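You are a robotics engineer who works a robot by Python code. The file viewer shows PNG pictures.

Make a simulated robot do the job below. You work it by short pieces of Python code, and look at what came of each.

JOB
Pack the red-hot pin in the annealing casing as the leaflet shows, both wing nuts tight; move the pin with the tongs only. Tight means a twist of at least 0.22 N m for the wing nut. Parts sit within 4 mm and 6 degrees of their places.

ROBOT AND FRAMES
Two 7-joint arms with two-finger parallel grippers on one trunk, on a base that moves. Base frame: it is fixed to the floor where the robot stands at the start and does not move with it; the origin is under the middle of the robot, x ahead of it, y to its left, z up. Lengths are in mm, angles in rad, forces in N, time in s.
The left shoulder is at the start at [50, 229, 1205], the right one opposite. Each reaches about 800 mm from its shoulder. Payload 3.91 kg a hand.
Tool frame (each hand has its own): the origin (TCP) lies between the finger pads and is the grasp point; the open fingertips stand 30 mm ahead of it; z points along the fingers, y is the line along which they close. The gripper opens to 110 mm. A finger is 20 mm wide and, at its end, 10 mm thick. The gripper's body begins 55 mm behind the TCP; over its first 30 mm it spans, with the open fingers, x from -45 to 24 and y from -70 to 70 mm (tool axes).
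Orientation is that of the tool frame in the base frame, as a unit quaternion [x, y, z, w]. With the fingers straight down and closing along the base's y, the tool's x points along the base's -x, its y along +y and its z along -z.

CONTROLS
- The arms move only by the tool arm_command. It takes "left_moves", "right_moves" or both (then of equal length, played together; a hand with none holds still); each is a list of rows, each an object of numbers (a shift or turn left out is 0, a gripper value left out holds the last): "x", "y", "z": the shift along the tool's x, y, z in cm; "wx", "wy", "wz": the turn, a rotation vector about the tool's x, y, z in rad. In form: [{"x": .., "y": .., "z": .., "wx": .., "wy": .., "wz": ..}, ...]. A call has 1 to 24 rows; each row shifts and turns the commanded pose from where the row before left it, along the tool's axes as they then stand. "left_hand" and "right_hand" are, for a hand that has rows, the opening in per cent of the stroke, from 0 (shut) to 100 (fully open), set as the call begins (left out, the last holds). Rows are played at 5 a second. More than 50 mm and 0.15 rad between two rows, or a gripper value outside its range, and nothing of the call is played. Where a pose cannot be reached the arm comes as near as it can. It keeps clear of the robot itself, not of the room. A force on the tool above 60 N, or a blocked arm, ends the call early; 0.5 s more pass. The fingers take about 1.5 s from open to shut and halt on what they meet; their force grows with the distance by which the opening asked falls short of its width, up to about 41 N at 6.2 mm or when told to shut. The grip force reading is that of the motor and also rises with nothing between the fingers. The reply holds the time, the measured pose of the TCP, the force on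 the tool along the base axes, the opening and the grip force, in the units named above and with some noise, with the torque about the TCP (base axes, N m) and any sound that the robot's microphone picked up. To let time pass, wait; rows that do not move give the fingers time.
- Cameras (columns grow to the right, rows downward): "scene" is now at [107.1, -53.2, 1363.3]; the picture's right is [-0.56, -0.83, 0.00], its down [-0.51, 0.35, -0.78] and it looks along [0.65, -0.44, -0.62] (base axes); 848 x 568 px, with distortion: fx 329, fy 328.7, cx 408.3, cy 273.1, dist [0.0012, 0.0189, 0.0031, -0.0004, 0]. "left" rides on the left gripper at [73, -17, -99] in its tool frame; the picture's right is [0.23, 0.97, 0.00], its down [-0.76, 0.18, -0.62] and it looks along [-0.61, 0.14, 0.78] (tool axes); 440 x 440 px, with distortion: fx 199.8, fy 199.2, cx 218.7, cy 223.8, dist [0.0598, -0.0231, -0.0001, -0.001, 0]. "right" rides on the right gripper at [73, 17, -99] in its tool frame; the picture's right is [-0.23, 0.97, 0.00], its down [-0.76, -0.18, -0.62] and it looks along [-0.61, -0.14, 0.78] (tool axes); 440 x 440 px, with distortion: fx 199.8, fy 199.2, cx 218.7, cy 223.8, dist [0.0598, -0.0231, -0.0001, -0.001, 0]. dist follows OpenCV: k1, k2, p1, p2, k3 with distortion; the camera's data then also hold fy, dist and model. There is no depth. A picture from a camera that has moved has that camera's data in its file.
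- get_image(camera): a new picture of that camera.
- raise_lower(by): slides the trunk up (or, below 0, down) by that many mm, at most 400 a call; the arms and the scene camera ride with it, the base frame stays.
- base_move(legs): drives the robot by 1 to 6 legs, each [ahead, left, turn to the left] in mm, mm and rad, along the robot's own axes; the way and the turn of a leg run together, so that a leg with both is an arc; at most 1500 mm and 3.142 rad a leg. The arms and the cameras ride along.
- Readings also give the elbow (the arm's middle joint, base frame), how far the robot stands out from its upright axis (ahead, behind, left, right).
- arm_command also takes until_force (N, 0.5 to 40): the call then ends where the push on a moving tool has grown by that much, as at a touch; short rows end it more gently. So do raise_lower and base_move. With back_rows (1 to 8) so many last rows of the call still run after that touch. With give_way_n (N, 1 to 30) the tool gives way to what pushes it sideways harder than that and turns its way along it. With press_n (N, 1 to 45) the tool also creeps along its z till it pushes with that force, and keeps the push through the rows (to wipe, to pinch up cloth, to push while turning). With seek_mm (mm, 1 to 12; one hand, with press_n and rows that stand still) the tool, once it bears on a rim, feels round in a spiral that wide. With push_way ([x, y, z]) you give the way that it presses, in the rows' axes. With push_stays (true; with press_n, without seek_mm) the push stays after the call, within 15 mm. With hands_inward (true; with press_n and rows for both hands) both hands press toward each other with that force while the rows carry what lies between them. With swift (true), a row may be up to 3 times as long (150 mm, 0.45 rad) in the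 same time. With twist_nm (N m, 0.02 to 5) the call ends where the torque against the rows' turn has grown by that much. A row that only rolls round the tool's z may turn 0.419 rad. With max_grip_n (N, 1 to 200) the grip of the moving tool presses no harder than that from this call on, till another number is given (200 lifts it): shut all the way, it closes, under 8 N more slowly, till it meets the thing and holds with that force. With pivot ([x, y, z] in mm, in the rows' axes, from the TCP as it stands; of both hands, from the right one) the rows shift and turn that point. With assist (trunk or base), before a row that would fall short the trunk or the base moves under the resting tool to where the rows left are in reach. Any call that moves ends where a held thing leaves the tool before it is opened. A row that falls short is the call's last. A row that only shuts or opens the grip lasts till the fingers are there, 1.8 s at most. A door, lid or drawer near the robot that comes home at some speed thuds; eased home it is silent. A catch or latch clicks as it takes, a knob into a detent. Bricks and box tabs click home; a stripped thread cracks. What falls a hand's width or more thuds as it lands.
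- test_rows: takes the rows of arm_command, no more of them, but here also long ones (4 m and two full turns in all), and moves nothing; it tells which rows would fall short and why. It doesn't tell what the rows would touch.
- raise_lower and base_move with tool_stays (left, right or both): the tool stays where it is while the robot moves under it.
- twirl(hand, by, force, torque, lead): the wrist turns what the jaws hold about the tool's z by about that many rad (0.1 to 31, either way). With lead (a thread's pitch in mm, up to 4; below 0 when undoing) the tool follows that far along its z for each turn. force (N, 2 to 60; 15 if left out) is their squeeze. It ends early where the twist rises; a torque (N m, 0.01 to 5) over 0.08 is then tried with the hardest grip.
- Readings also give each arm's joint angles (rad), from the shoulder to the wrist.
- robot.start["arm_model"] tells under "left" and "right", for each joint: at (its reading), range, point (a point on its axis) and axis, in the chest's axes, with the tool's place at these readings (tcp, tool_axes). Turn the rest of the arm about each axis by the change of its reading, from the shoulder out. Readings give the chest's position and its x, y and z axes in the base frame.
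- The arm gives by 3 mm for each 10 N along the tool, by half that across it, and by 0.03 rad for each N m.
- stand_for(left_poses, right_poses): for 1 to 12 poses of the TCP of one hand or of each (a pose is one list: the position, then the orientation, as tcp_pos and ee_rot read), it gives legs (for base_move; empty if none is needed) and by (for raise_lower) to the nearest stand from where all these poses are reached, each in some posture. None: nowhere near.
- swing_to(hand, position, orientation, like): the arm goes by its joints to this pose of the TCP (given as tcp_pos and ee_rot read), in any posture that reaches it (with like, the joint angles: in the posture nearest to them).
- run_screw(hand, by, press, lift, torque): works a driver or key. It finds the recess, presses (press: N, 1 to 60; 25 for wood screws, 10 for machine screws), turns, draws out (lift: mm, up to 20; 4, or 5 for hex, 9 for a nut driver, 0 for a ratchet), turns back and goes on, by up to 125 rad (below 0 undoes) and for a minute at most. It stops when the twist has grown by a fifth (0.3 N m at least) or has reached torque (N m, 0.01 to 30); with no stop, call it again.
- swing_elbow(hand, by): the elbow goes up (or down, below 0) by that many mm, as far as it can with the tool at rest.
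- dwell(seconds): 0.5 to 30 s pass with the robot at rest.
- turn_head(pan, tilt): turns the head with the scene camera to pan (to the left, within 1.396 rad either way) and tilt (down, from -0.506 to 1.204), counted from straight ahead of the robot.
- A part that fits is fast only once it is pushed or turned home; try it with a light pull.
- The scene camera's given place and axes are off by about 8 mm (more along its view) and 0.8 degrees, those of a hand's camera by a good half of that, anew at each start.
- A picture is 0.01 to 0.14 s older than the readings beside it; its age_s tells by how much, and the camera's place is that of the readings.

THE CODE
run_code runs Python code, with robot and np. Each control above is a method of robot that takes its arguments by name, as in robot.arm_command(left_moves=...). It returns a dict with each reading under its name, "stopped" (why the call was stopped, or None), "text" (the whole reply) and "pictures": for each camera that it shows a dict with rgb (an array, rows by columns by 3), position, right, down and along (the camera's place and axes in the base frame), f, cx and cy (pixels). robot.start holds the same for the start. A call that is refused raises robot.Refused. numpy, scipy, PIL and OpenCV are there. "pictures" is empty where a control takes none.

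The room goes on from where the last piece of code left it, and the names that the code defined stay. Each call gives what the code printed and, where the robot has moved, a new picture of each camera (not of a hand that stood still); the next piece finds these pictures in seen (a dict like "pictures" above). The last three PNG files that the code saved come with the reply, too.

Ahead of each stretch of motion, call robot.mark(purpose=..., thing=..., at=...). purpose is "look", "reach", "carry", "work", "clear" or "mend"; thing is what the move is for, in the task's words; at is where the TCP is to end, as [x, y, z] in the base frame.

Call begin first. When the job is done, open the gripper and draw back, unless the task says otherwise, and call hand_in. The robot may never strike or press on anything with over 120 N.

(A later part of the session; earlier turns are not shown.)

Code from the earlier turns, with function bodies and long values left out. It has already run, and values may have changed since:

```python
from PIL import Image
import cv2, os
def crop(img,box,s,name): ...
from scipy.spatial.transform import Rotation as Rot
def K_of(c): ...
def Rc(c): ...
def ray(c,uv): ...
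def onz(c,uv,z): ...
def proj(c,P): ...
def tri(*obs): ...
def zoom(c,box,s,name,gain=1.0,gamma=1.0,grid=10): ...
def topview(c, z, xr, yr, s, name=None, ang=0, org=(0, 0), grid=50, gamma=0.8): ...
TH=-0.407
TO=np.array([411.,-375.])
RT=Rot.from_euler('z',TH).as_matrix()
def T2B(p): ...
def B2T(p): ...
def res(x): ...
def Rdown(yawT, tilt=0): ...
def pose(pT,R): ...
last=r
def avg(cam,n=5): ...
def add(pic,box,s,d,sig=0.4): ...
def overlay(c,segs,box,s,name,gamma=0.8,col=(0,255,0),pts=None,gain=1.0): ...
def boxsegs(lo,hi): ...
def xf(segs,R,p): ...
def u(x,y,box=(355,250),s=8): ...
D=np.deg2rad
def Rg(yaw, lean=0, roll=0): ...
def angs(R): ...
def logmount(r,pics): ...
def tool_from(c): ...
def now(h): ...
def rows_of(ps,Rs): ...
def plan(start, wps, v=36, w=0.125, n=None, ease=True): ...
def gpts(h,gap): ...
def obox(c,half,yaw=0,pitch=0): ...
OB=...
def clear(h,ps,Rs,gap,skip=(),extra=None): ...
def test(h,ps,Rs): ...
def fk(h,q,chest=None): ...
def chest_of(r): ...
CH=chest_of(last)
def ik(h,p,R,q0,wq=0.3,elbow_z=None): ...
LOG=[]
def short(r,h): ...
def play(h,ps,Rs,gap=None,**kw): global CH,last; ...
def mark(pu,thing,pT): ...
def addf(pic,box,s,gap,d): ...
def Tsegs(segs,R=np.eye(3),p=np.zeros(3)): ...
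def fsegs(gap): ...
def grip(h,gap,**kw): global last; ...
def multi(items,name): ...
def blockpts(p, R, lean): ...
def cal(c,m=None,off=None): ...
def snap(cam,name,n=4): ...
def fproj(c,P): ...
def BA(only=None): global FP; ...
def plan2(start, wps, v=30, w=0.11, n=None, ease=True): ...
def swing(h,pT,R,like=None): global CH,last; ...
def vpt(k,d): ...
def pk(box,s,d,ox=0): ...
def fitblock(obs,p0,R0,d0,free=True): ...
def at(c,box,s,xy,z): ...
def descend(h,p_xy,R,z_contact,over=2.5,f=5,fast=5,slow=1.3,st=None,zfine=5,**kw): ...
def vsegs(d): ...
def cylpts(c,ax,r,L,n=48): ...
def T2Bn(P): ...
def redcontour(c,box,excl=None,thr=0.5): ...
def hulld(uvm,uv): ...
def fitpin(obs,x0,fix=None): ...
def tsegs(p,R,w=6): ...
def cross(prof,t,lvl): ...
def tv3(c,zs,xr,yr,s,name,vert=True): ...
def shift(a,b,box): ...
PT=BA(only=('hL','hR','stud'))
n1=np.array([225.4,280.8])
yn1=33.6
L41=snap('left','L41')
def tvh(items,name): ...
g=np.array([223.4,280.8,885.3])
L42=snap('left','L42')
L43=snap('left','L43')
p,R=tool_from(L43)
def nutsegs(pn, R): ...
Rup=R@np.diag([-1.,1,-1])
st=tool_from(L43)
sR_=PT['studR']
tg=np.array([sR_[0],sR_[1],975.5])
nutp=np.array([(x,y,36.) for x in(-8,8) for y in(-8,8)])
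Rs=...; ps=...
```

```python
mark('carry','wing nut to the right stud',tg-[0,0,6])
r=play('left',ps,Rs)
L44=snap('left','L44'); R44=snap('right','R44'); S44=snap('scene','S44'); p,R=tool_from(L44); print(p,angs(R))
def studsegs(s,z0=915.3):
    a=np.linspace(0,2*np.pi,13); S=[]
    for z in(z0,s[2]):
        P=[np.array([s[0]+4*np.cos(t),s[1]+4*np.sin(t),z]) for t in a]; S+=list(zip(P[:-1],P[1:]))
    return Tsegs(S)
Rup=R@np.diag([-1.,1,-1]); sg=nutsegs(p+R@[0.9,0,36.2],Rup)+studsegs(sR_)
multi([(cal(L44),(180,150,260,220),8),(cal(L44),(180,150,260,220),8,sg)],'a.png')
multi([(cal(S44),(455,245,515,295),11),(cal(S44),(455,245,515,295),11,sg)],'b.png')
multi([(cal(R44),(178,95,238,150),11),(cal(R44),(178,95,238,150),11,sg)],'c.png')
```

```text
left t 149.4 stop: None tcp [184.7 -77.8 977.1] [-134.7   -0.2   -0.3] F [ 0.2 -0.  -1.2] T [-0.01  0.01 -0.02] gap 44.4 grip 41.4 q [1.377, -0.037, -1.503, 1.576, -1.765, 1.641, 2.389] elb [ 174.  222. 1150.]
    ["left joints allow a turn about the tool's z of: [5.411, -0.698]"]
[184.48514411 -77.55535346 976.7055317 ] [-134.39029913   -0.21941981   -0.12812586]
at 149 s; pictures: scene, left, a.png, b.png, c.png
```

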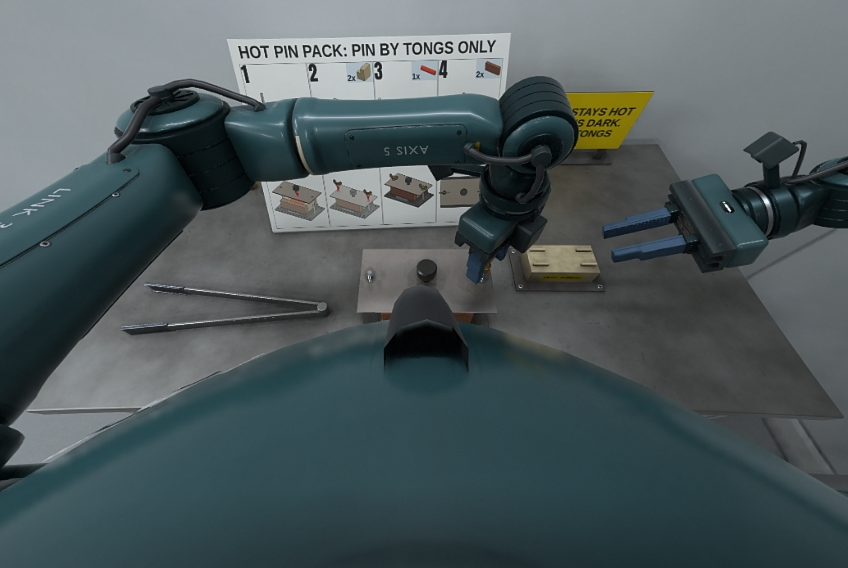

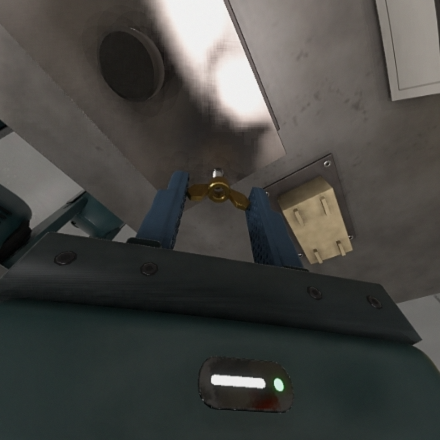

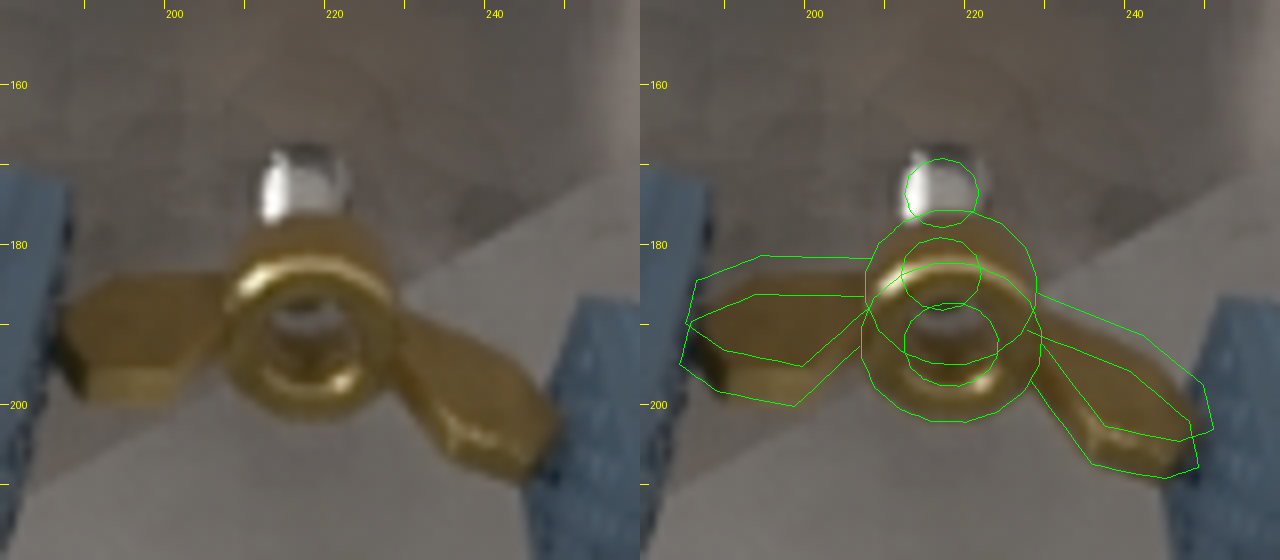

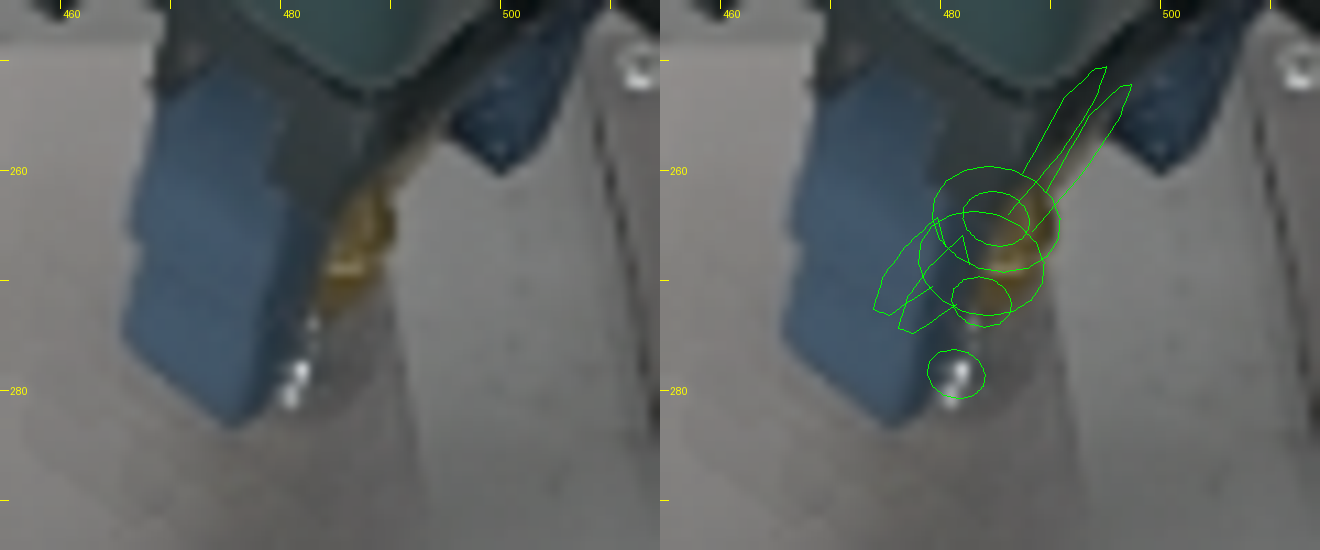

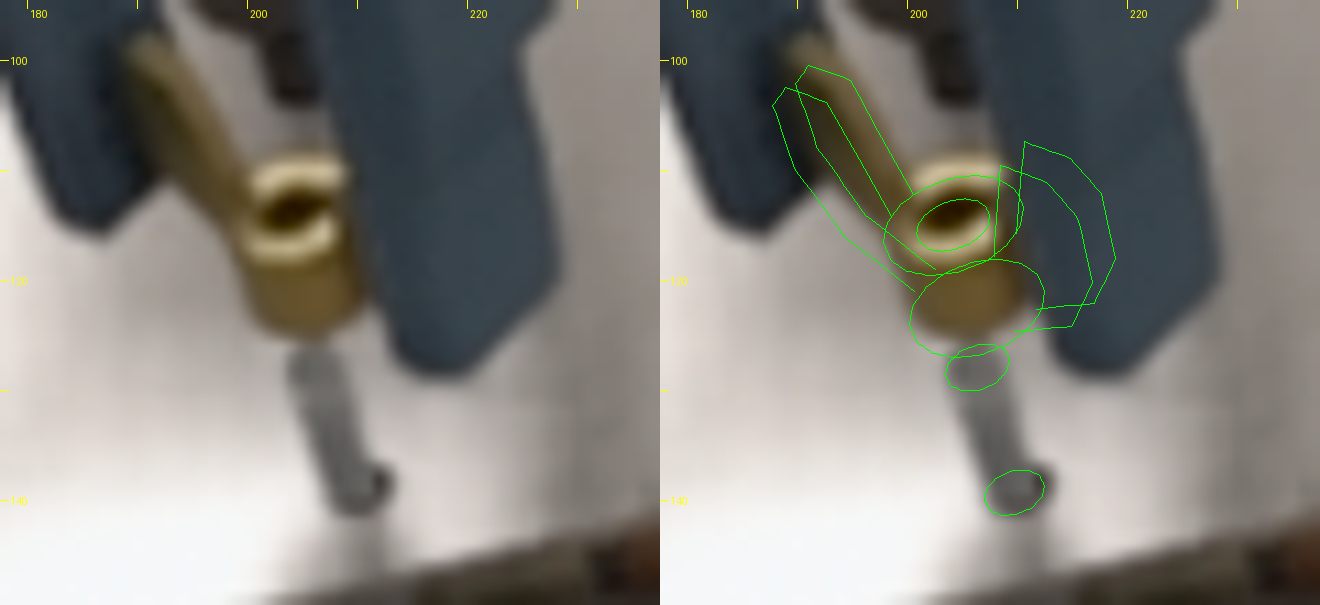

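```python
def rel(c,uv_obj,uv_ref,Pref):
    d=np.array(uv_ref)-fproj(cal(c),T2B(Pref))[0]; return (cal(c),np.array(uv_obj)-d),d
a,d1=rel(L44,(217.9,192.3),(217.4,173.6),np.r_[sR_[:2],915.3])
b,d2=rel(R44,(204.4,113.6),(206.1,128.0),sR_)
pn,e=tri(a,b); pn=B2T(pn); print(d1,d2,pn,e,'tool',R.T@(pn-p),'offset',pn-sR_)
```

```text
[ 0.17665994 -0.1079952 ] [-0.25834163  0.09765778] [185.62517284 -76.0087933  952.1063513 ] [np.float64(0.5), np.float64(0.5)] tool [ 1.99684506 -0.32223835 24.59105452] offset [ 2.32697404  2.1646264  18.32509939]
at 149 s; pictures: none, as the robot has not moved
```

```python
st=tool_from(L44); a=angs(st[1]); Rn=Rg(a[0],0,0)
tgx=st[0][:2]+[-1.9,-1.8]; z0=st[0][2]
zs=z0-np.array([1,3,4.5,5.6,6.5,7.3,8.1,8.9,9.7,10.5,11.3,12.1])
r=play('left',[st[0]]+[np.r_[tgx,z] for z in zs],[st[1]]+[Rn]*len(zs),until_force=3.5)
L45=snap('left','L45'); R45=snap('right','R45'); p,R=tool_from(L45); print(p,st[0]-p)
multi([(cal(L45),(180,150,260,220),8),(cal(R45),(178,95,238,150),11)],'a.png')
```

```text
left t 152.1 stop: None tcp [182.2 -78.6 966.5] [-134.8   -0.3   -0.2] F [ 0.   0.2 -0.8] T [-0.03 -0.    0.  ] gap 44.4 grip 41.4 q [1.36, -0.04, -1.522, 1.573, -1.782, 1.623, 2.388] elb [ 174.  222. 1143.]
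    ["left joints allow a turn about the tool's z of: [5.411, -0.698]"]
[182.22002231 -78.69220732 966.13228147] [ 2.2651218   1.13685386 10.57325023]
at 152 s; pictures: scene, left, a.png
```

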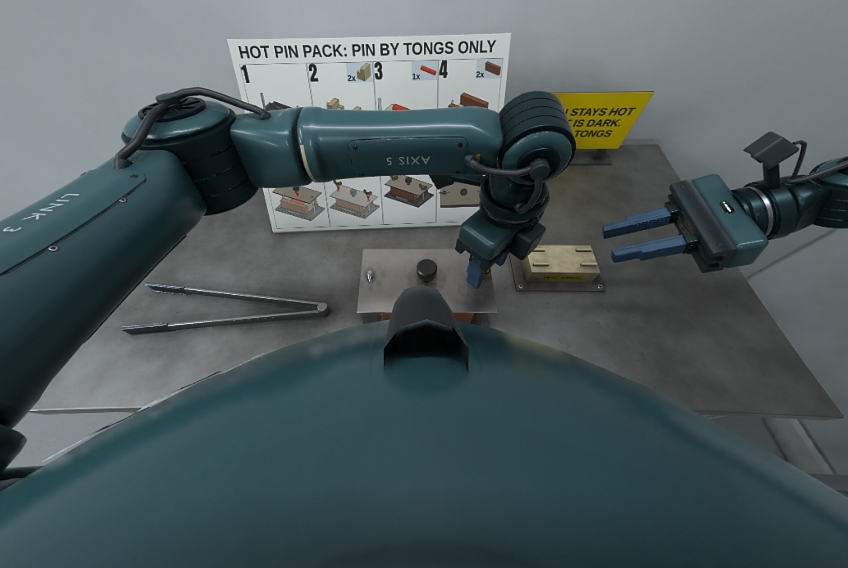

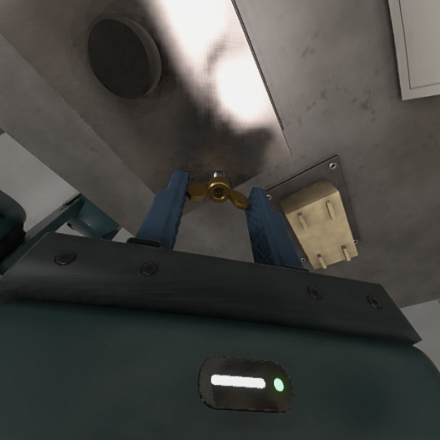

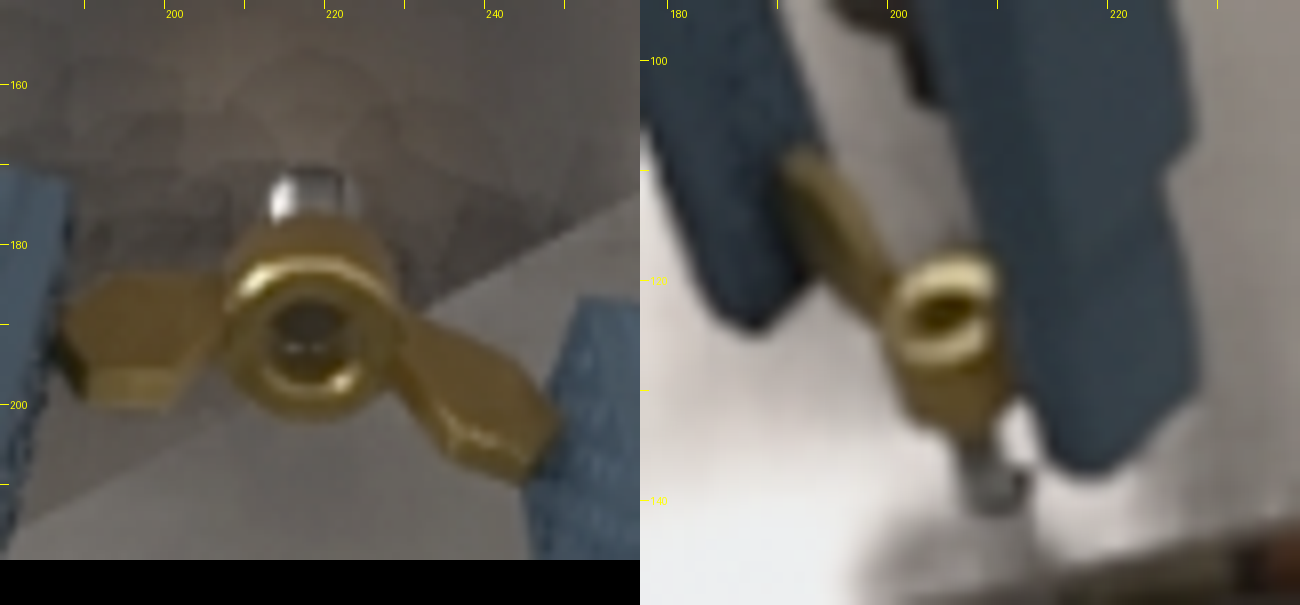

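```python
st=tool_from(L45); z0=st[0][2]
zs=z0-np.arange(1,15)*0.9
r=play('left',[st[0]]+[np.r_[st[0][:2],z] for z in zs],[st[1]]*(len(zs)+1),until_force=3.5)
L46=snap('left','L46'); R46=snap('right','R46'); p,R=tool_from(L46); print(p,st[0]-p)
multi([(cal(L46),(180,150,260,220),8),(cal(R46),(178,95,238,150),11)],'a.png')
```

```text
left t 154.9 stop: stopped in row 11 (left hand): the force on the tool changed by as much as was asked; the commanded pose now lies on the row's line, as far along as the tool got tcp [182.5 -79.2 956.8] [-134.8   -0.4   -0.2] F [-3.6  1.1  0. ] T [ 0.    0.04 -0.02] gap 44.4 grip 40.7 q [1.346, -0.04, -1.536, 1.566, -1.794, 1.607, 2.382] elb [ 169.  220. 1139.]
    ["left joints allow a turn about the tool's z of: [5.411, -0.698]", "stopped in row 11 (left hand): the force on the tool changed by as much as was asked; the commanded pose now lies on the row's line, as far along as the tool got"]
[181.18558118 -78.8155575  954.70199848] [ 1.03444113  0.12335018 11.43028299]
at 155 s; pictures: scene, left, a.png
```

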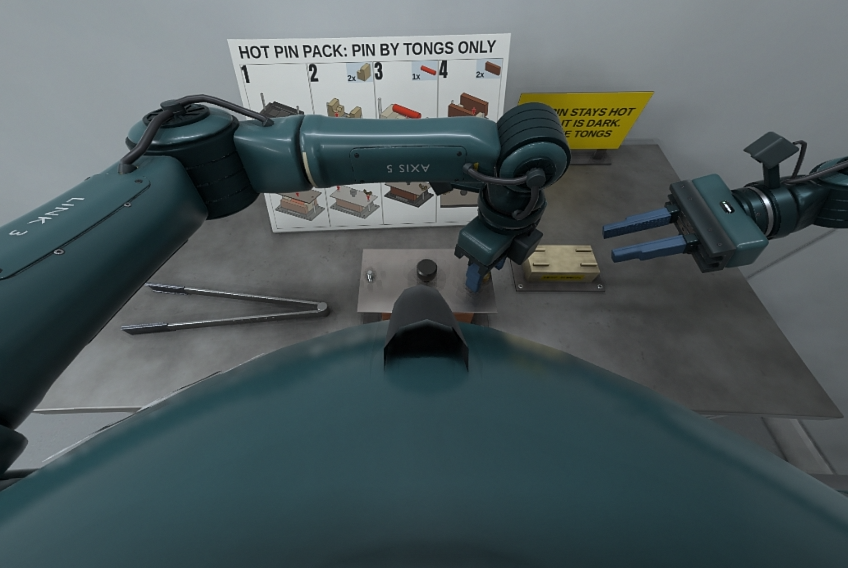

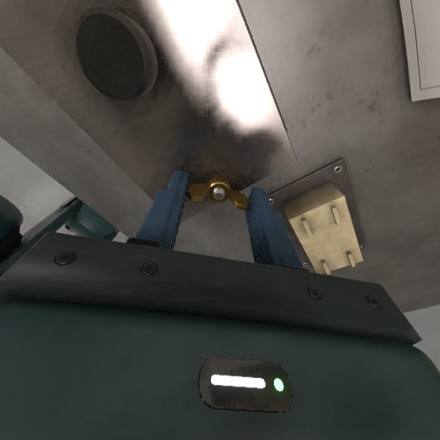

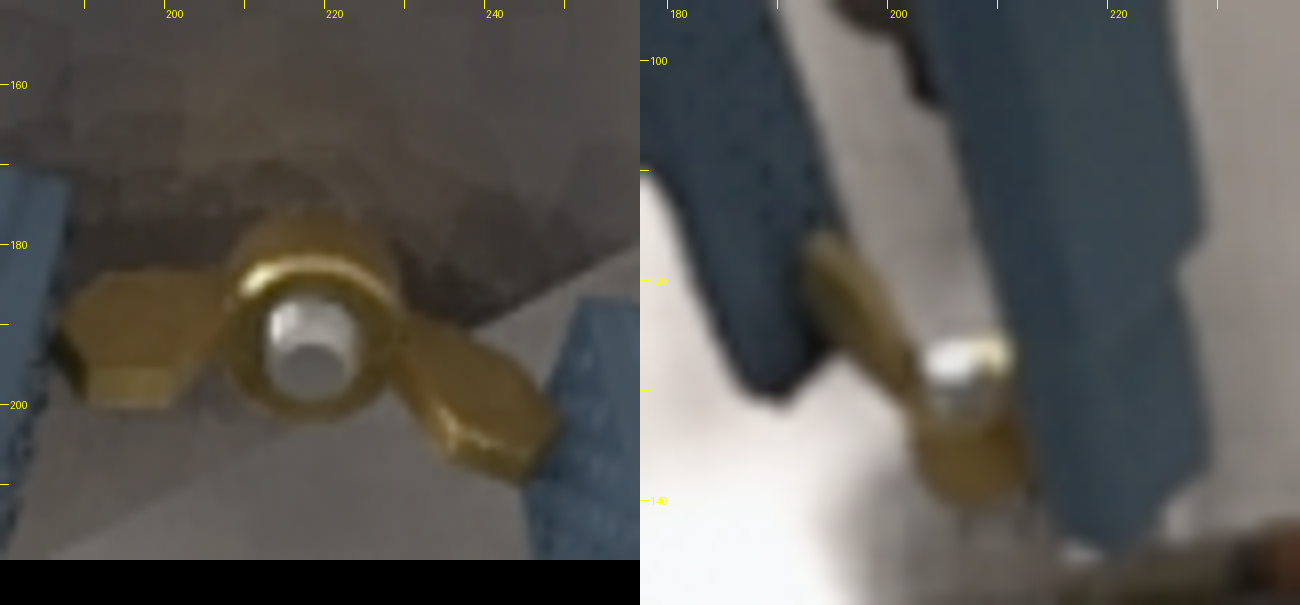

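```python
def turn(h,ang,step,**kw):
    global last,CH
    n=int(np.ceil(abs(ang)/step)); r=robot.arm_command(**{h+'_moves':[{'wz':ang/n}]*n},**kw)
    last=r; LOG.append(r); CH=chest_of(r); short(r,h); return r
mark('work','wing nut on the right stud (screw down)',p)
r=turn('left',5.2,0.3,press_n=3,twist_nm=0.14,pivot=[1.3,0,30])
L47=snap('left','L47'); R47=snap('right','R47'); p,R=tool_from(L47); print(p,angs(R))
multi([(cal(L47),(180,150,260,220),8),(cal(R47),(178,100,238,155),11)],'a.png')
```

```text
left t 159.0 stop: None tcp [183.1 -80.  955.2] [-72.8   0.3   0. ] F [-5.3  2.7  2. ] T [0.06 0.09 0.01] gap 44.4 grip 41.0 q [1.518, -0.058, -1.712, 1.55, -1.618, 1.436, -2.798] elb [ 175.  218. 1186.]
    ["left joints allow a turn about the tool's z of: [0.175, -5.76]"]
[181.77854166 -78.6776487  954.78674824] [-72.72892009   0.25101033  -0.06348473]
at 159 s; pictures: scene, left, a.png
```

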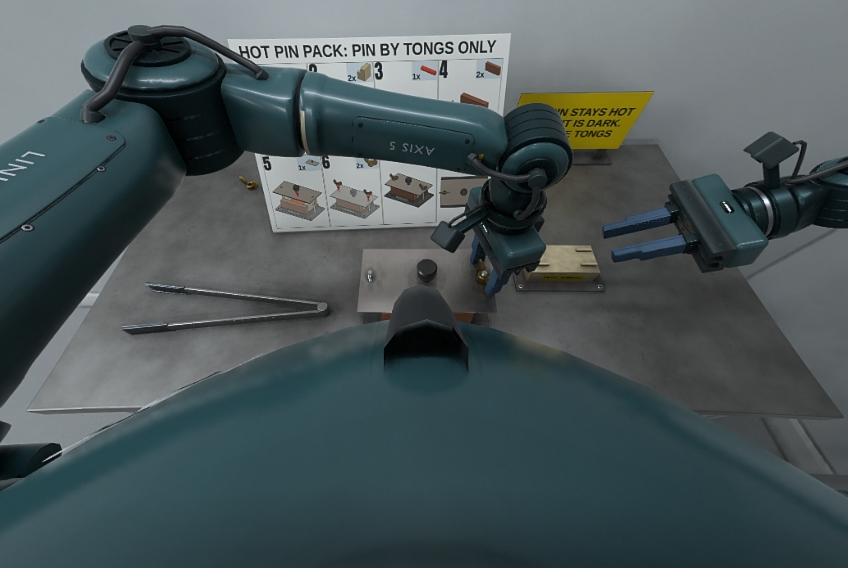

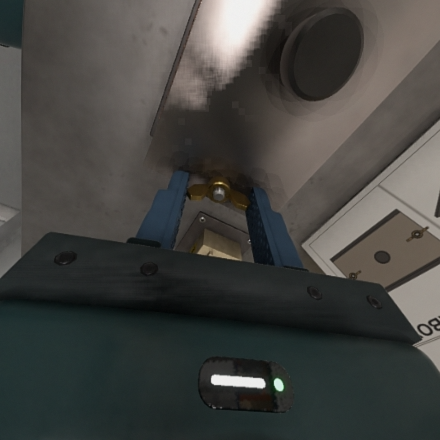

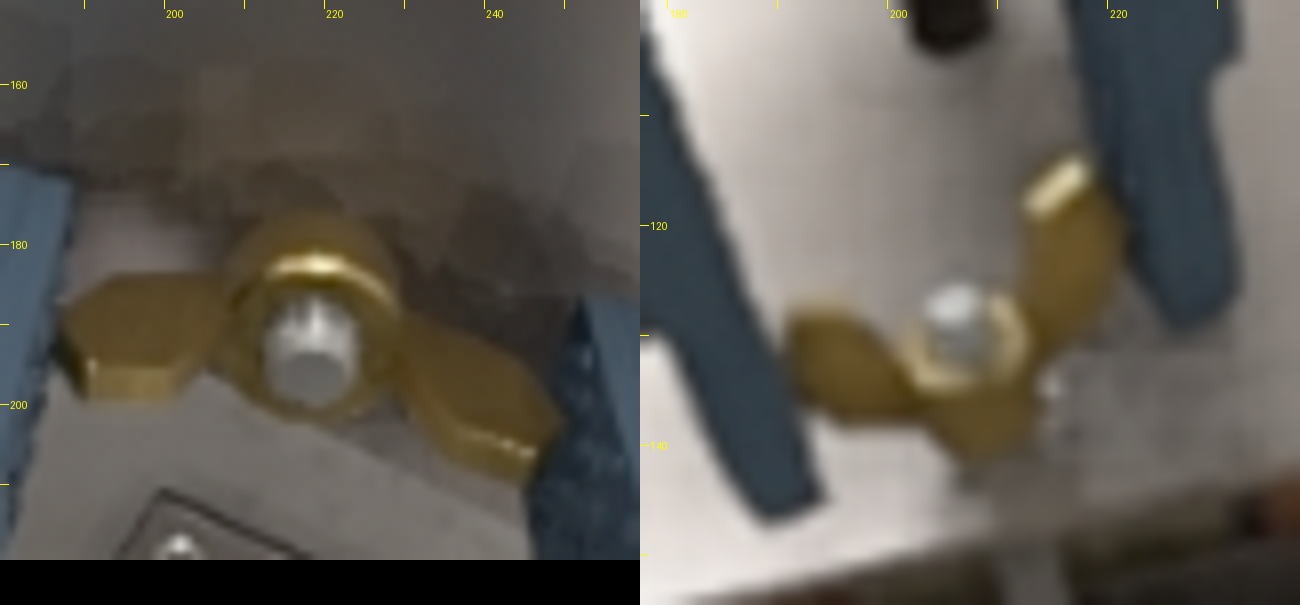

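```python
def back(h,ang=np.pi,shiftT=(0,0,0),R=None,gap=54):
    global last,CH
    rows=[{}]
    if np.linalg.norm(shiftT)>0:
        d=R.T@np.array(shiftT,float)/10; rows.append({'x':d[0],'y':d[1],'z':d[2]})
    n=int(np.ceil(ang/0.41)); rows+=[{'wz':-ang/n}]*n
    r=robot.arm_command(**{h+'_moves':rows,h+'_hand':gap/1.1}); last=r; LOG.append(r); CH=chest_of(r); return r
def fwd(h,ang=np.pi,step=0.4,**kw):
    global last,CH
    n=int(np.ceil(ang/step)); r=robot.arm_command(**{h+'_moves':[{}]+[{'wz':ang/n}]*n,h+'_hand':0},**kw)
    last=r; LOG.append(r); CH=chest_of(r); short(r,h); return r
def Rnow(r,h): return RT.T@Rot.from_quat(r[h+'_ee_rot']).as_matrix()
sh=R@np.array([1.3,0,0])+[-0.7,0.4,-0.3]
r=back('left',shiftT=sh,R=R); short(r,'left')
L48=snap('left','L48')
r=fwd('left',twist_nm=0.12)
L49=snap('left','L49'); R49=snap('right','R49')
multi([(cal(L48),(180,160,260,220),6),(cal(L49),(180,160,260,220),6),(cal(R49),(183,110,228,155),8)],'a.png')
```

```text
left t 162.1 stop: None tcp [185.4 -78.9 955.1] [107.5  -0.1   0.4] F [0.  0.7 0.3] T [-0.01 -0.01 -0.01] gap 54.3 grip 0.0 q [1.457, -0.045, -1.656, 1.562, -1.689, 1.494, 0.349] elb [ 174.  219. 1168.]
    ["left joints allow a turn about the tool's z of: [3.316, -2.618]"]
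left t 164.6 stop: None tcp [182.7 -78.  952.7] [-72.8  -0.1   0.2] F [-1.7  1.9  0. ] T [-0.12  0.28  0.02] gap 44.4 grip 40.4 q [1.522, -0.051, -1.721, 1.56, -1.616, 1.421, -2.798] elb [ 174.  218. 1188.]
    ["left joints allow a turn about the tool's z of: [0.175, -5.76]"]
at 165 s; pictures: scene, a.png
```

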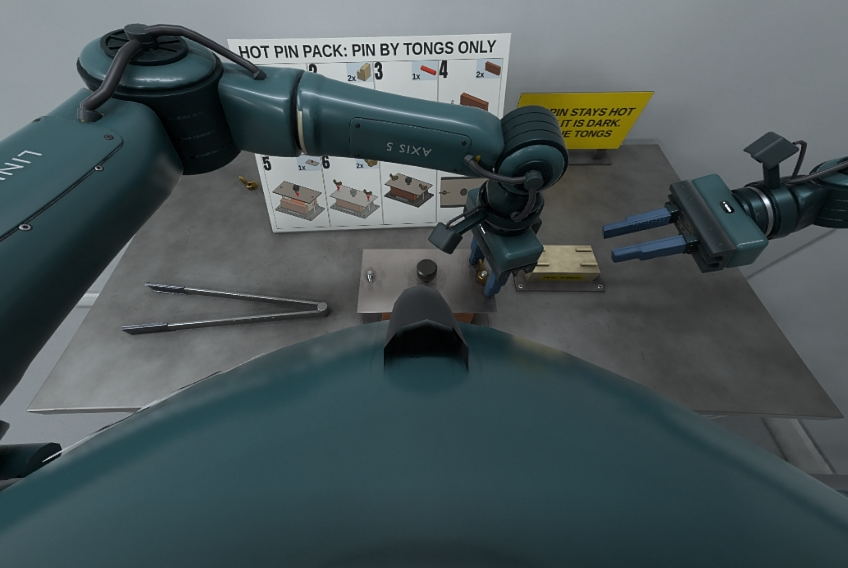

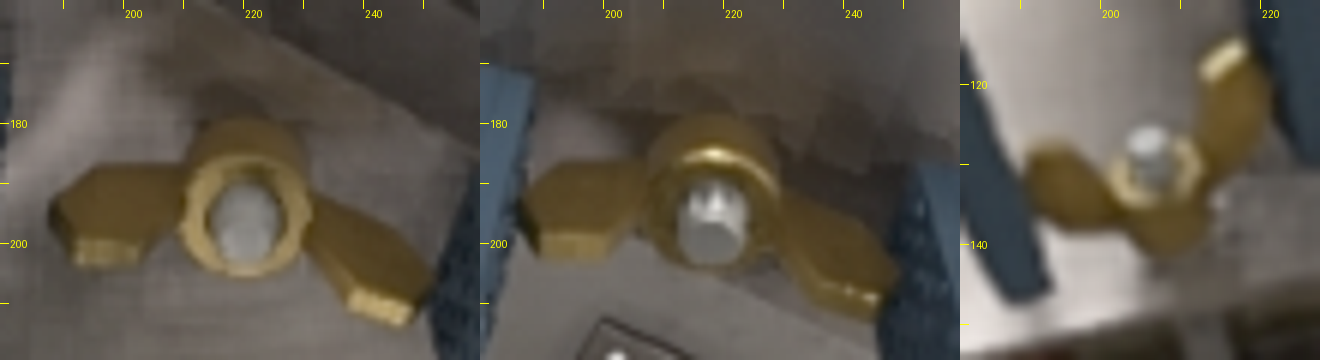

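```python
for i in range(2):
    r=back('left',shiftT=(0,0,-0.6),R=Rnow(last,'left'))
    r=fwd('left',twist_nm=0.1)
    if r['stopped']: break
L50=snap('left','L50',6); R50=snap('right','R50',6); S50=snap('scene','S50',6)
def brass(c,box):
    im=c['rgb'][box[1]:box[3],box[0]:box[2]].astype(float); w=np.clip((im[...,0]-im[...,2])/(im.sum(2)/3+15)-0.15,0,0.4)
    v,u=np.mgrid[box[1]:box[3],box[0]:box[2]]; return np.array([(u*w).sum(),(v*w).sum()])/w.sum()
for c in (R47,R49,R50): print(brass(c,(186,108,226,146)),shift(R47,c,(180,152,265,190)))
print(fproj(cal(R50),[T2B(np.r_[sR_[:2],z]) for z in(929,930)]))
Rw=Rot.from_euler('z',D(-72.8)).as_matrix()
multi([(cal(R50),(183,110,228,155),14),(cal(R50),(183,110,228,155),14,nutsegs(np.r_[sR_[:2],915.3],Rw)+studsegs(sR_))],'a.png')
multi([(cal(L47),(190,165,250,215),9),(cal(L50),(190,165,250,215),9)],'b.png')
```

```text
left t 169.8 stop: None tcp [182.2 -78.3 951.5] [-73.2  -0.1   0.1] F [-3.8  0.7  0.3] T [-0.02  0.    0.05] gap 44.4 grip 40.9 q [1.513, -0.051, -1.726, 1.56, -1.627, 1.417, -2.801] elb [ 176.  217. 1190.]
    ["left joints allow a turn about the tool's z of: [0.175, -5.76]"]
left t 175.0 stop: None tcp [181.6 -78.5 951.8] [-72.9  -0.    0.2] F [-3.6 -0.2  0.3] T [ 0.03 -0.02  0.03] gap 44.3 grip 41.0 q [1.522, -0.051, -1.719, 1.562, -1.618, 1.424, -2.798] elb [ 176.  219. 1187.]
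    ["left joints allow a turn about the tool's z of: [0.175, -5.76]"]
[208.14981668 130.03431354] [0.00000001 0.0000001 ]
[208.11642278 130.38569723] [-0.1297186  -0.11208809]
[208.80506463 131.53922907] [-0.06687677 -0.11269128]
[[207.19548305 131.13679678]
 [207.00762573 130.50059224]]
at 175 s; pictures: scene, a.png, b.png
```

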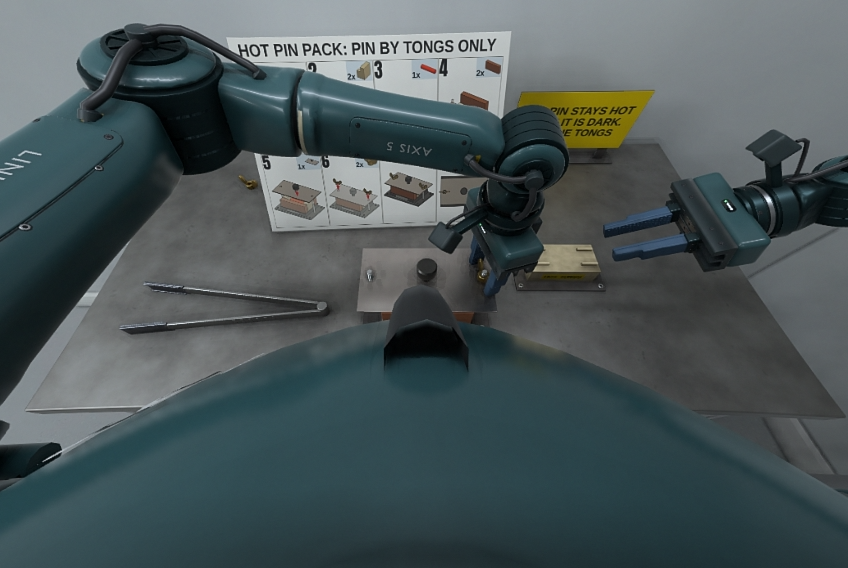

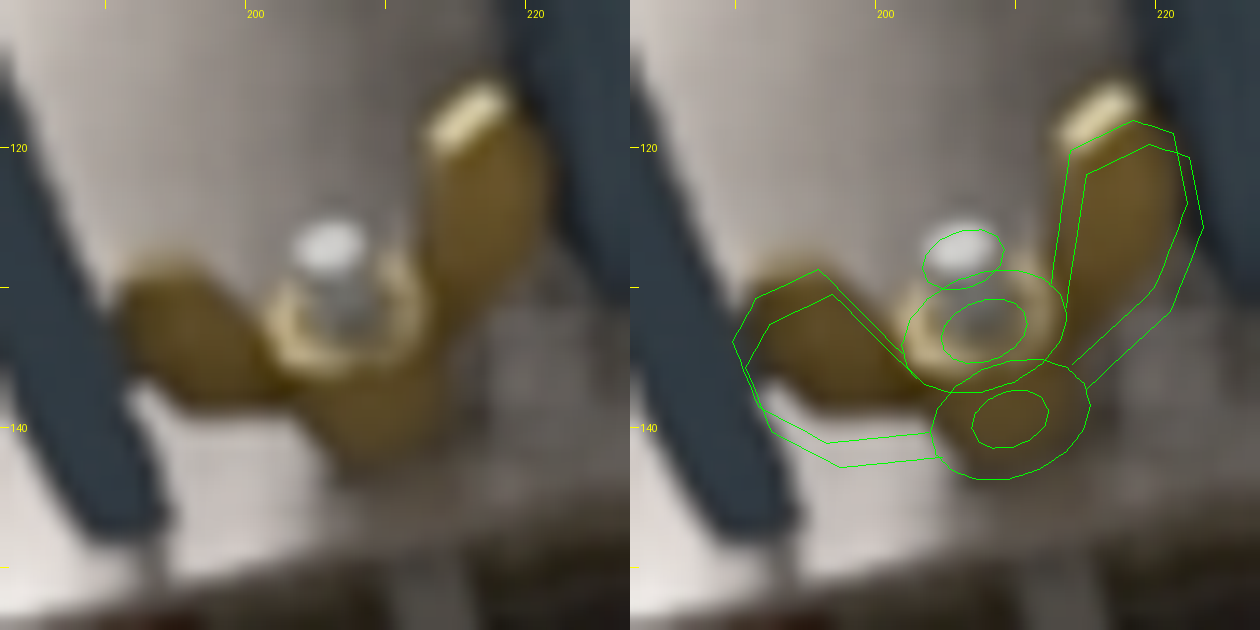

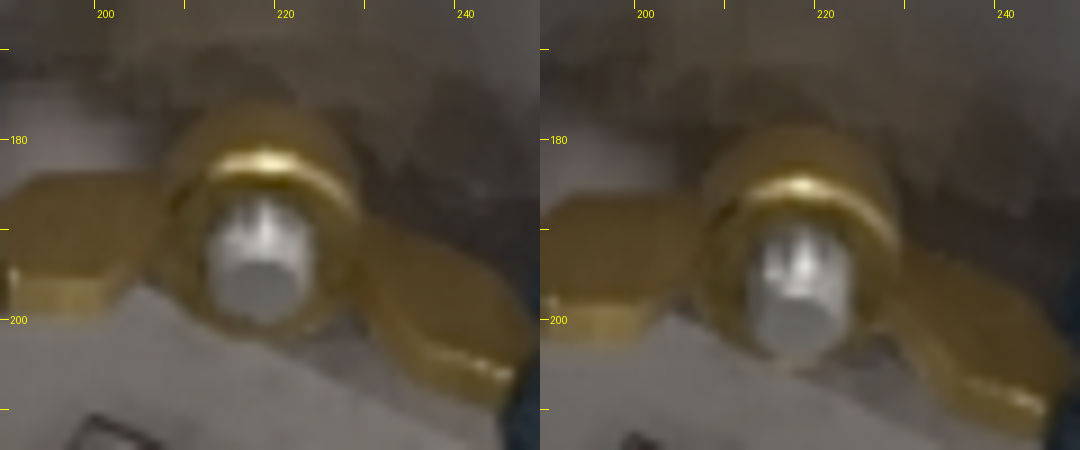

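```python
r=back('left',shiftT=(-0.3,0,-0.4),R=Rnow(last,'left'))
r=fwd('left',step=0.22,twist_nm=0.08)
L51=snap('left','L51',6); R51=snap('right','R51',6); S51=snap('scene','S51',6)
print(brass(R51,(186,108,226,146)))
def lidmove(a,b):
    return (shift(a,b,(352,300,376,320))-shift(a,b,(505,235,612,300))).round(2),(shift(a,b,(410,255,432,284))-shift(a,b,(505,235,612,300))).round(2)
print(lidmove(S44,S50),lidmove(S44,S51))
multi([(cal(R50),(170,100,260,175),7),(cal(R51),(170,100,260,175),7)],'a.png')
```

```text
left t 181.9 stop: None tcp [181.7 -78.6 951.7] [-72.8  -0.    0.2] F [-2.8 -0.6  0.5] T [-0.05  0.03 -0.02] gap 44.4 grip 40.4 q [1.517, -0.051, -1.723, 1.56, -1.623, 1.421, -2.794] elb [ 177.  220. 1184.]
    ["left joints allow a turn about the tool's z of: [0.175, -5.76]"]
[209.18157301 131.99089714]
(array([-4.1 ,  0.13], dtype=float32), array([-3.83, -0.27], dtype=float32)) (array([-2.33,  0.01], dtype=float32), array([-2.36, -0.01], dtype=float32))
at 182 s; pictures: scene, a.png
```

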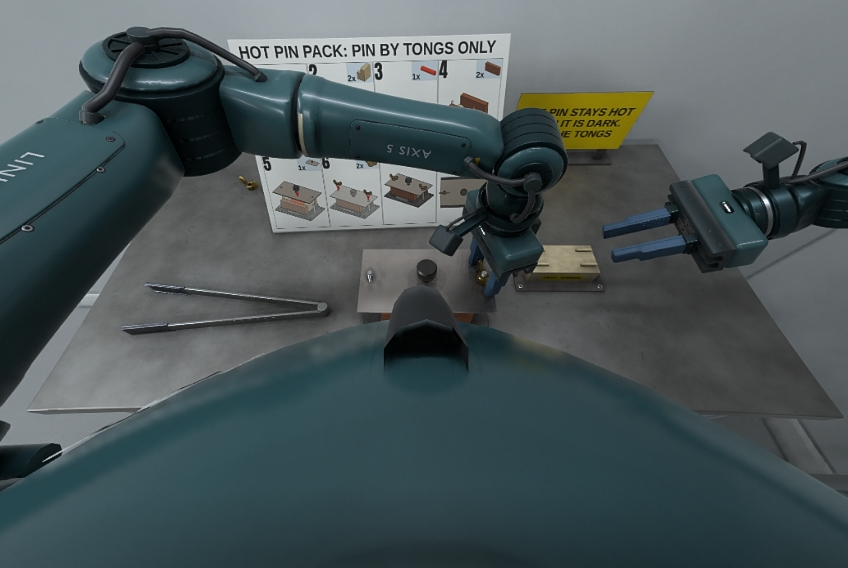

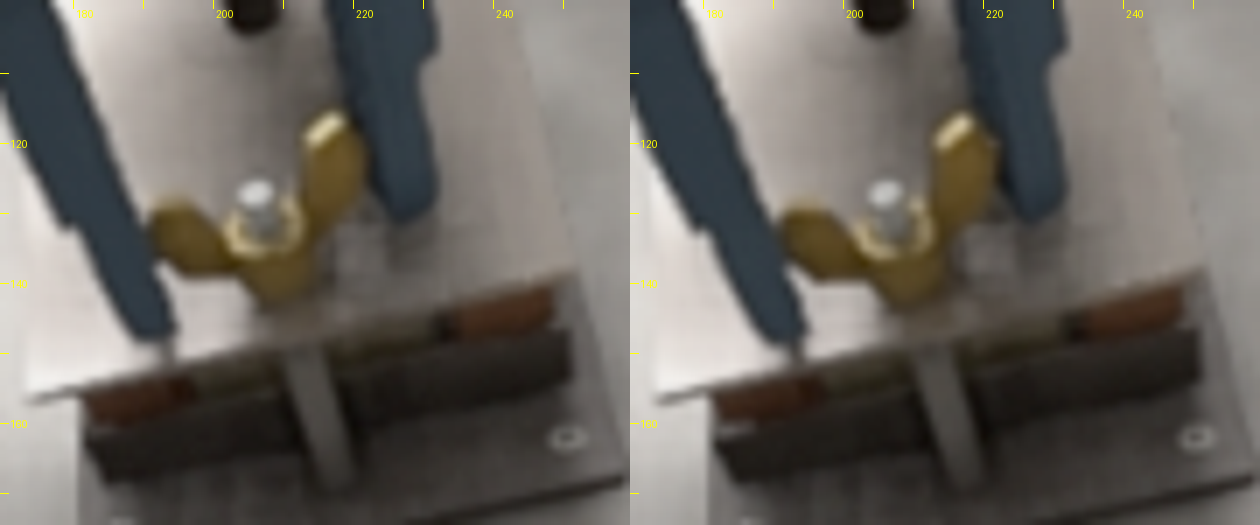

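```python
def lidmove(a,b):
    s0=shift(a,b,(240,255,335,320))
    return (shift(a,b,(352,302,382,322))-s0).round(2),(shift(a,b,(414,257,432,284))-s0).round(2)
m=lidmove(S44,S51); print(lidmove(S44,S50),m)
if abs(m[0][1])<0.35:
    r=back('left',shiftT=(-0.2,0,-0.3),R=Rnow(last,'left'))
    r=fwd('left',step=0.2,twist_nm=0.08)
    L52=snap('left','L52',6); R52=snap('right','R52',6); S52=snap('scene','S52',6)
    print(brass(R52,(186,108,226,146)),lidmove(S44,S52))
    multi([(cal(R51),(170,100,260,175),7),(cal(R52),(170,100,260,175),7)],'a.png')
```

```text
(array([0.3 , 0.24], dtype=float32), array([ 0.29, -0.2 ], dtype=float32)) (array([-0.11,  0.1 ], dtype=float32), array([-0.14,  0.07], dtype=float32))
left t 189.0 stop: None tcp [181.8 -77.8 952. ] [-73.   -0.1   0.1] F [-3.2  0.3  0.1] T [-0.   -0.07  0.02] gap 44.4 grip 40.8 q [1.52, -0.051, -1.728, 1.562, -1.62, 1.414, -2.798] elb [ 178.  220. 1190.]
    ["left joints allow a turn about the tool's z of: [0.175, -5.76]"]
[209.2475278  132.34849747] (array([-0.04,  0.1 ], dtype=float32), array([-0.12,  0.05], dtype=float32))
at 189 s; pictures: scene, a.png
```

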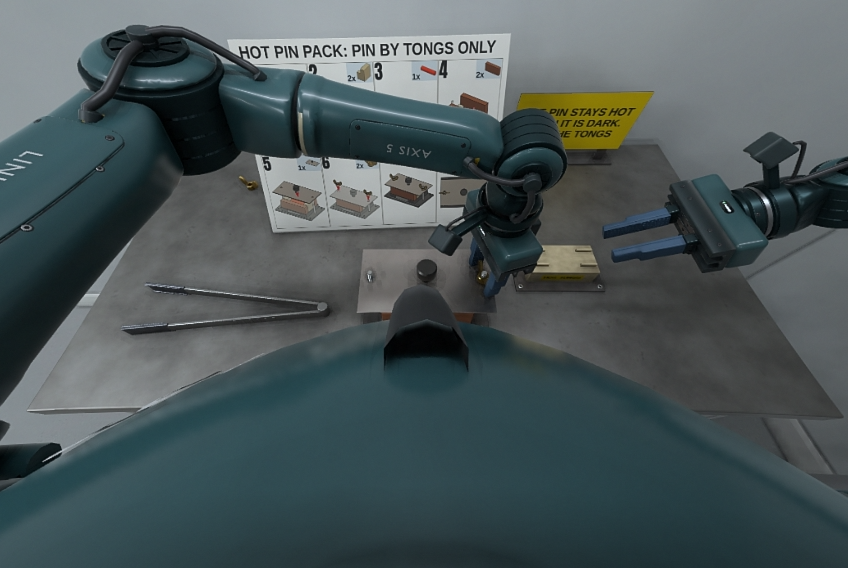

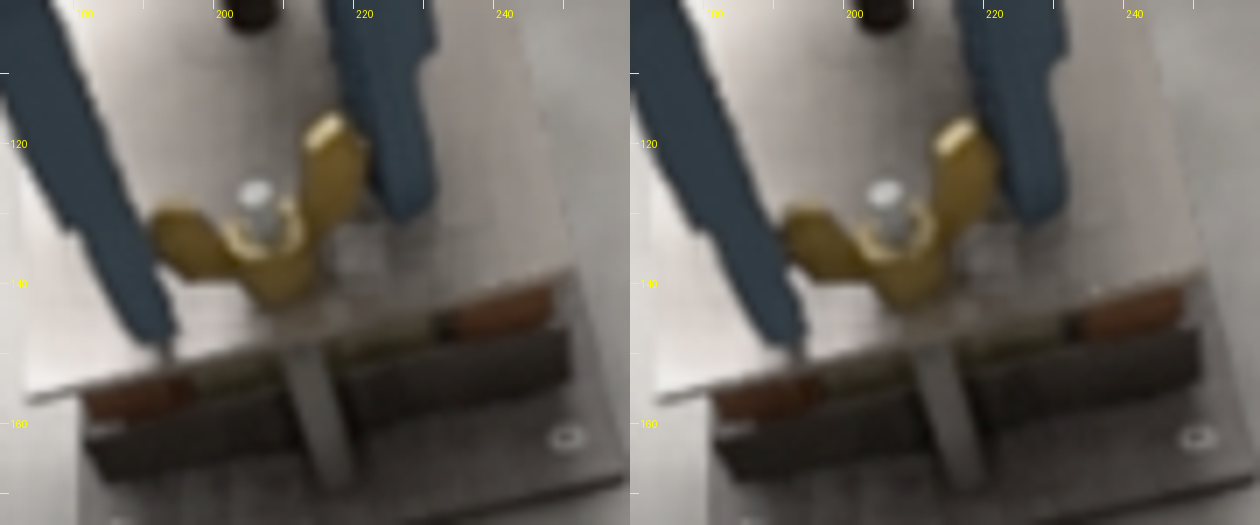

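```python
r=back('left',shiftT=(-0.2,0,-0.4),R=Rnow(last,'left'))
r=fwd('left',step=0.2,twist_nm=0.08)
L53=snap('left','L53',6); R53=snap('right','R53',6); S53=snap('scene','S53',6)
print(brass(R53,(186,108,226,146)),lidmove(S44,S53))
multi([(cal(R52),(170,100,260,175),7),(cal(R53),(170,100,260,175),7)],'a.png')
```

```text
left t 196.7 stop: None tcp [183.5 -79.2 950.8] [-72.8  -0.2  -0.2] F [ 1.2 -3.6  0.2] T [ 0.03 -0.07  0.02] gap 44.7 grip 41.0 q [1.51, -0.052, -1.731, 1.559, -1.632, 1.41, -2.794] elb [ 176.  219. 1191.]
    ["left joints allow a turn about the tool's z of: [0.175, -5.934]"]
[209.20072341 132.70122601] (array([-0.26, -0.14], dtype=float32), array([-0.66,  0.45], dtype=float32))
at 197 s; pictures: scene, a.png
```

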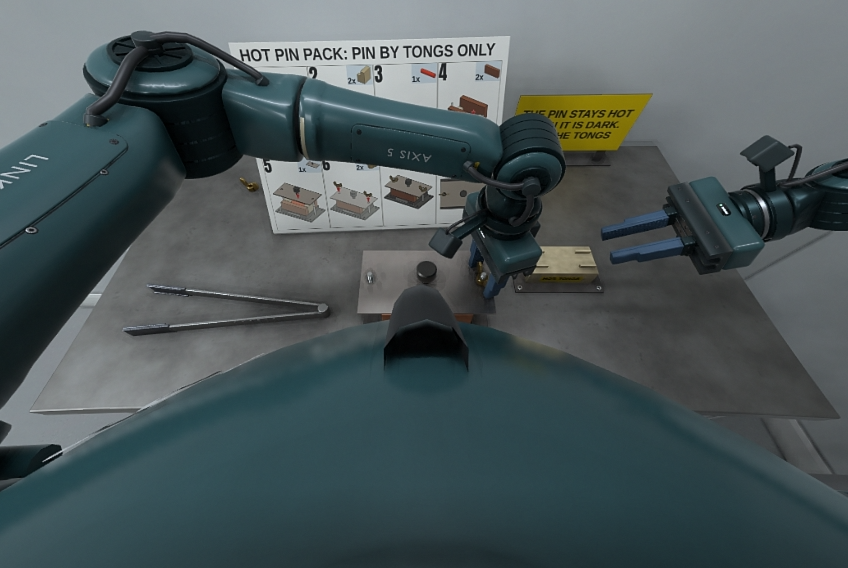

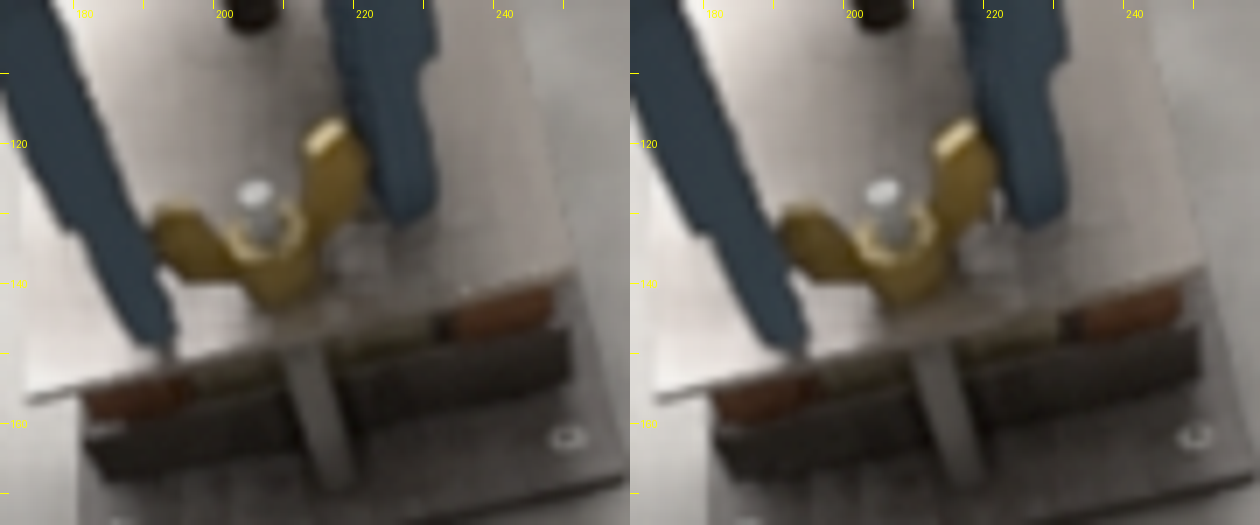

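```python
def lidz(c):
    # height of the lid's two left corners, from their picture places, with the view anchored on stud and tongs hinge
    out=[]
    for box in[(354,305,366,319),(356,244,370,256),(364,266,376,276),(314,302,332,318),(414,257,432,284)]:
        s=shift(S44,c,box); uv=np.array([(box[0]+box[2])/2,(box[1]+box[3])/2])
        z={354:915.3,356:915.3,364:934,314:872,414:946}[box[0]]
        P=onz(cal(S44),uv,z); pred=fproj(cal(c),P)[0]-uv; out.append((s-pred).round(2).tolist())
    return out
for c in(S50,S51,S52,S53): print(lidz(c))
multi([(cal(L46),(195,170,243,212),9),(cal(L50),(195,170,243,212),9),(cal(L53),(195,170,243,212),9)],'a.png')
```

```text
Traceback (most recent call last):
  File "code93", line 10, in <module>
    for c in(S50,S51,S52,S53): print(lidz(c))
                                     ~~~~^^^
  File "code93", line 6, in lidz
    s=shift(S44,c,box); uv=np.array([(box[0]+box[2])/2,(box[1]+box[3])/2])
  File "code76", line 4, in shift
    W=np.eye(2,3,dtype=np.float32); cv2.findTransformECC(g(a),g(b),W,cv2.MOTION_TRANSLATION,(3,100,1e-5),None,3); return W[:,2]
                                    ~~~~~~~~~~~~~~~~~~~~^^^^^^^^^^^^^^^^^^^^^^^^^^^^^^^^^^^^^^^^^^^^^^^^^^^^^^^^
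cv2.error: OpenCV(4.12.0) /io/opencv/modules/video/src/ecc.cpp:574: error: (-7:Iterations do not converge) NaN encountered. in function 'findTransformECC'
at 197 s; pictures: none, as the robot has not moved
```

```python
def shift(a,b,box,m=4,s=8):
    g=lambda c,e:cv2.resize(cv2.cvtColor(c['rgb'],cv2.COLOR_RGB2GRAY)[box[1]-e:box[3]+e,box[0]-e:box[2]+e].astype(np.float32),None,fx=s,fy=s,interpolation=cv2.INTER_CUBIC)
    T_=g(a,2)[2*s:-2*s,2*s:-2*s]; M=cv2.matchTemplate(g(b,m),T_,cv2.TM_CCOEFF_NORMED); _,_,_,l=cv2.minMaxLoc(M); return np.array(l)/s-m
for c in(S50,S51,S52,S53): print(lidz(c))
multi([(cal(L46),(195,170,243,212),9),(cal(L50),(195,170,243,212),9),(cal(L53),(195,170,243,212),9)],'a.png')
```

```text
[[0.08, -0.09], [0.05, 0.11], [-0.08, -0.11], [0.18, -0.05], [-0.0, 0.04]]
[[0.13, -0.13], [0.13, 0.06], [0.01, -0.17], [0.22, -0.02], [0.06, -0.04]]
[[-0.03, 0.38], [0.1, 0.06], [-0.02, -0.17], [0.06, -0.01], [0.03, -0.04]]
[[0.04, -0.43], [0.08, -0.05], [-0.13, -0.3], [0.18, 0.06], [0.12, 0.04]]
at 197 s; pictures: a.png
```

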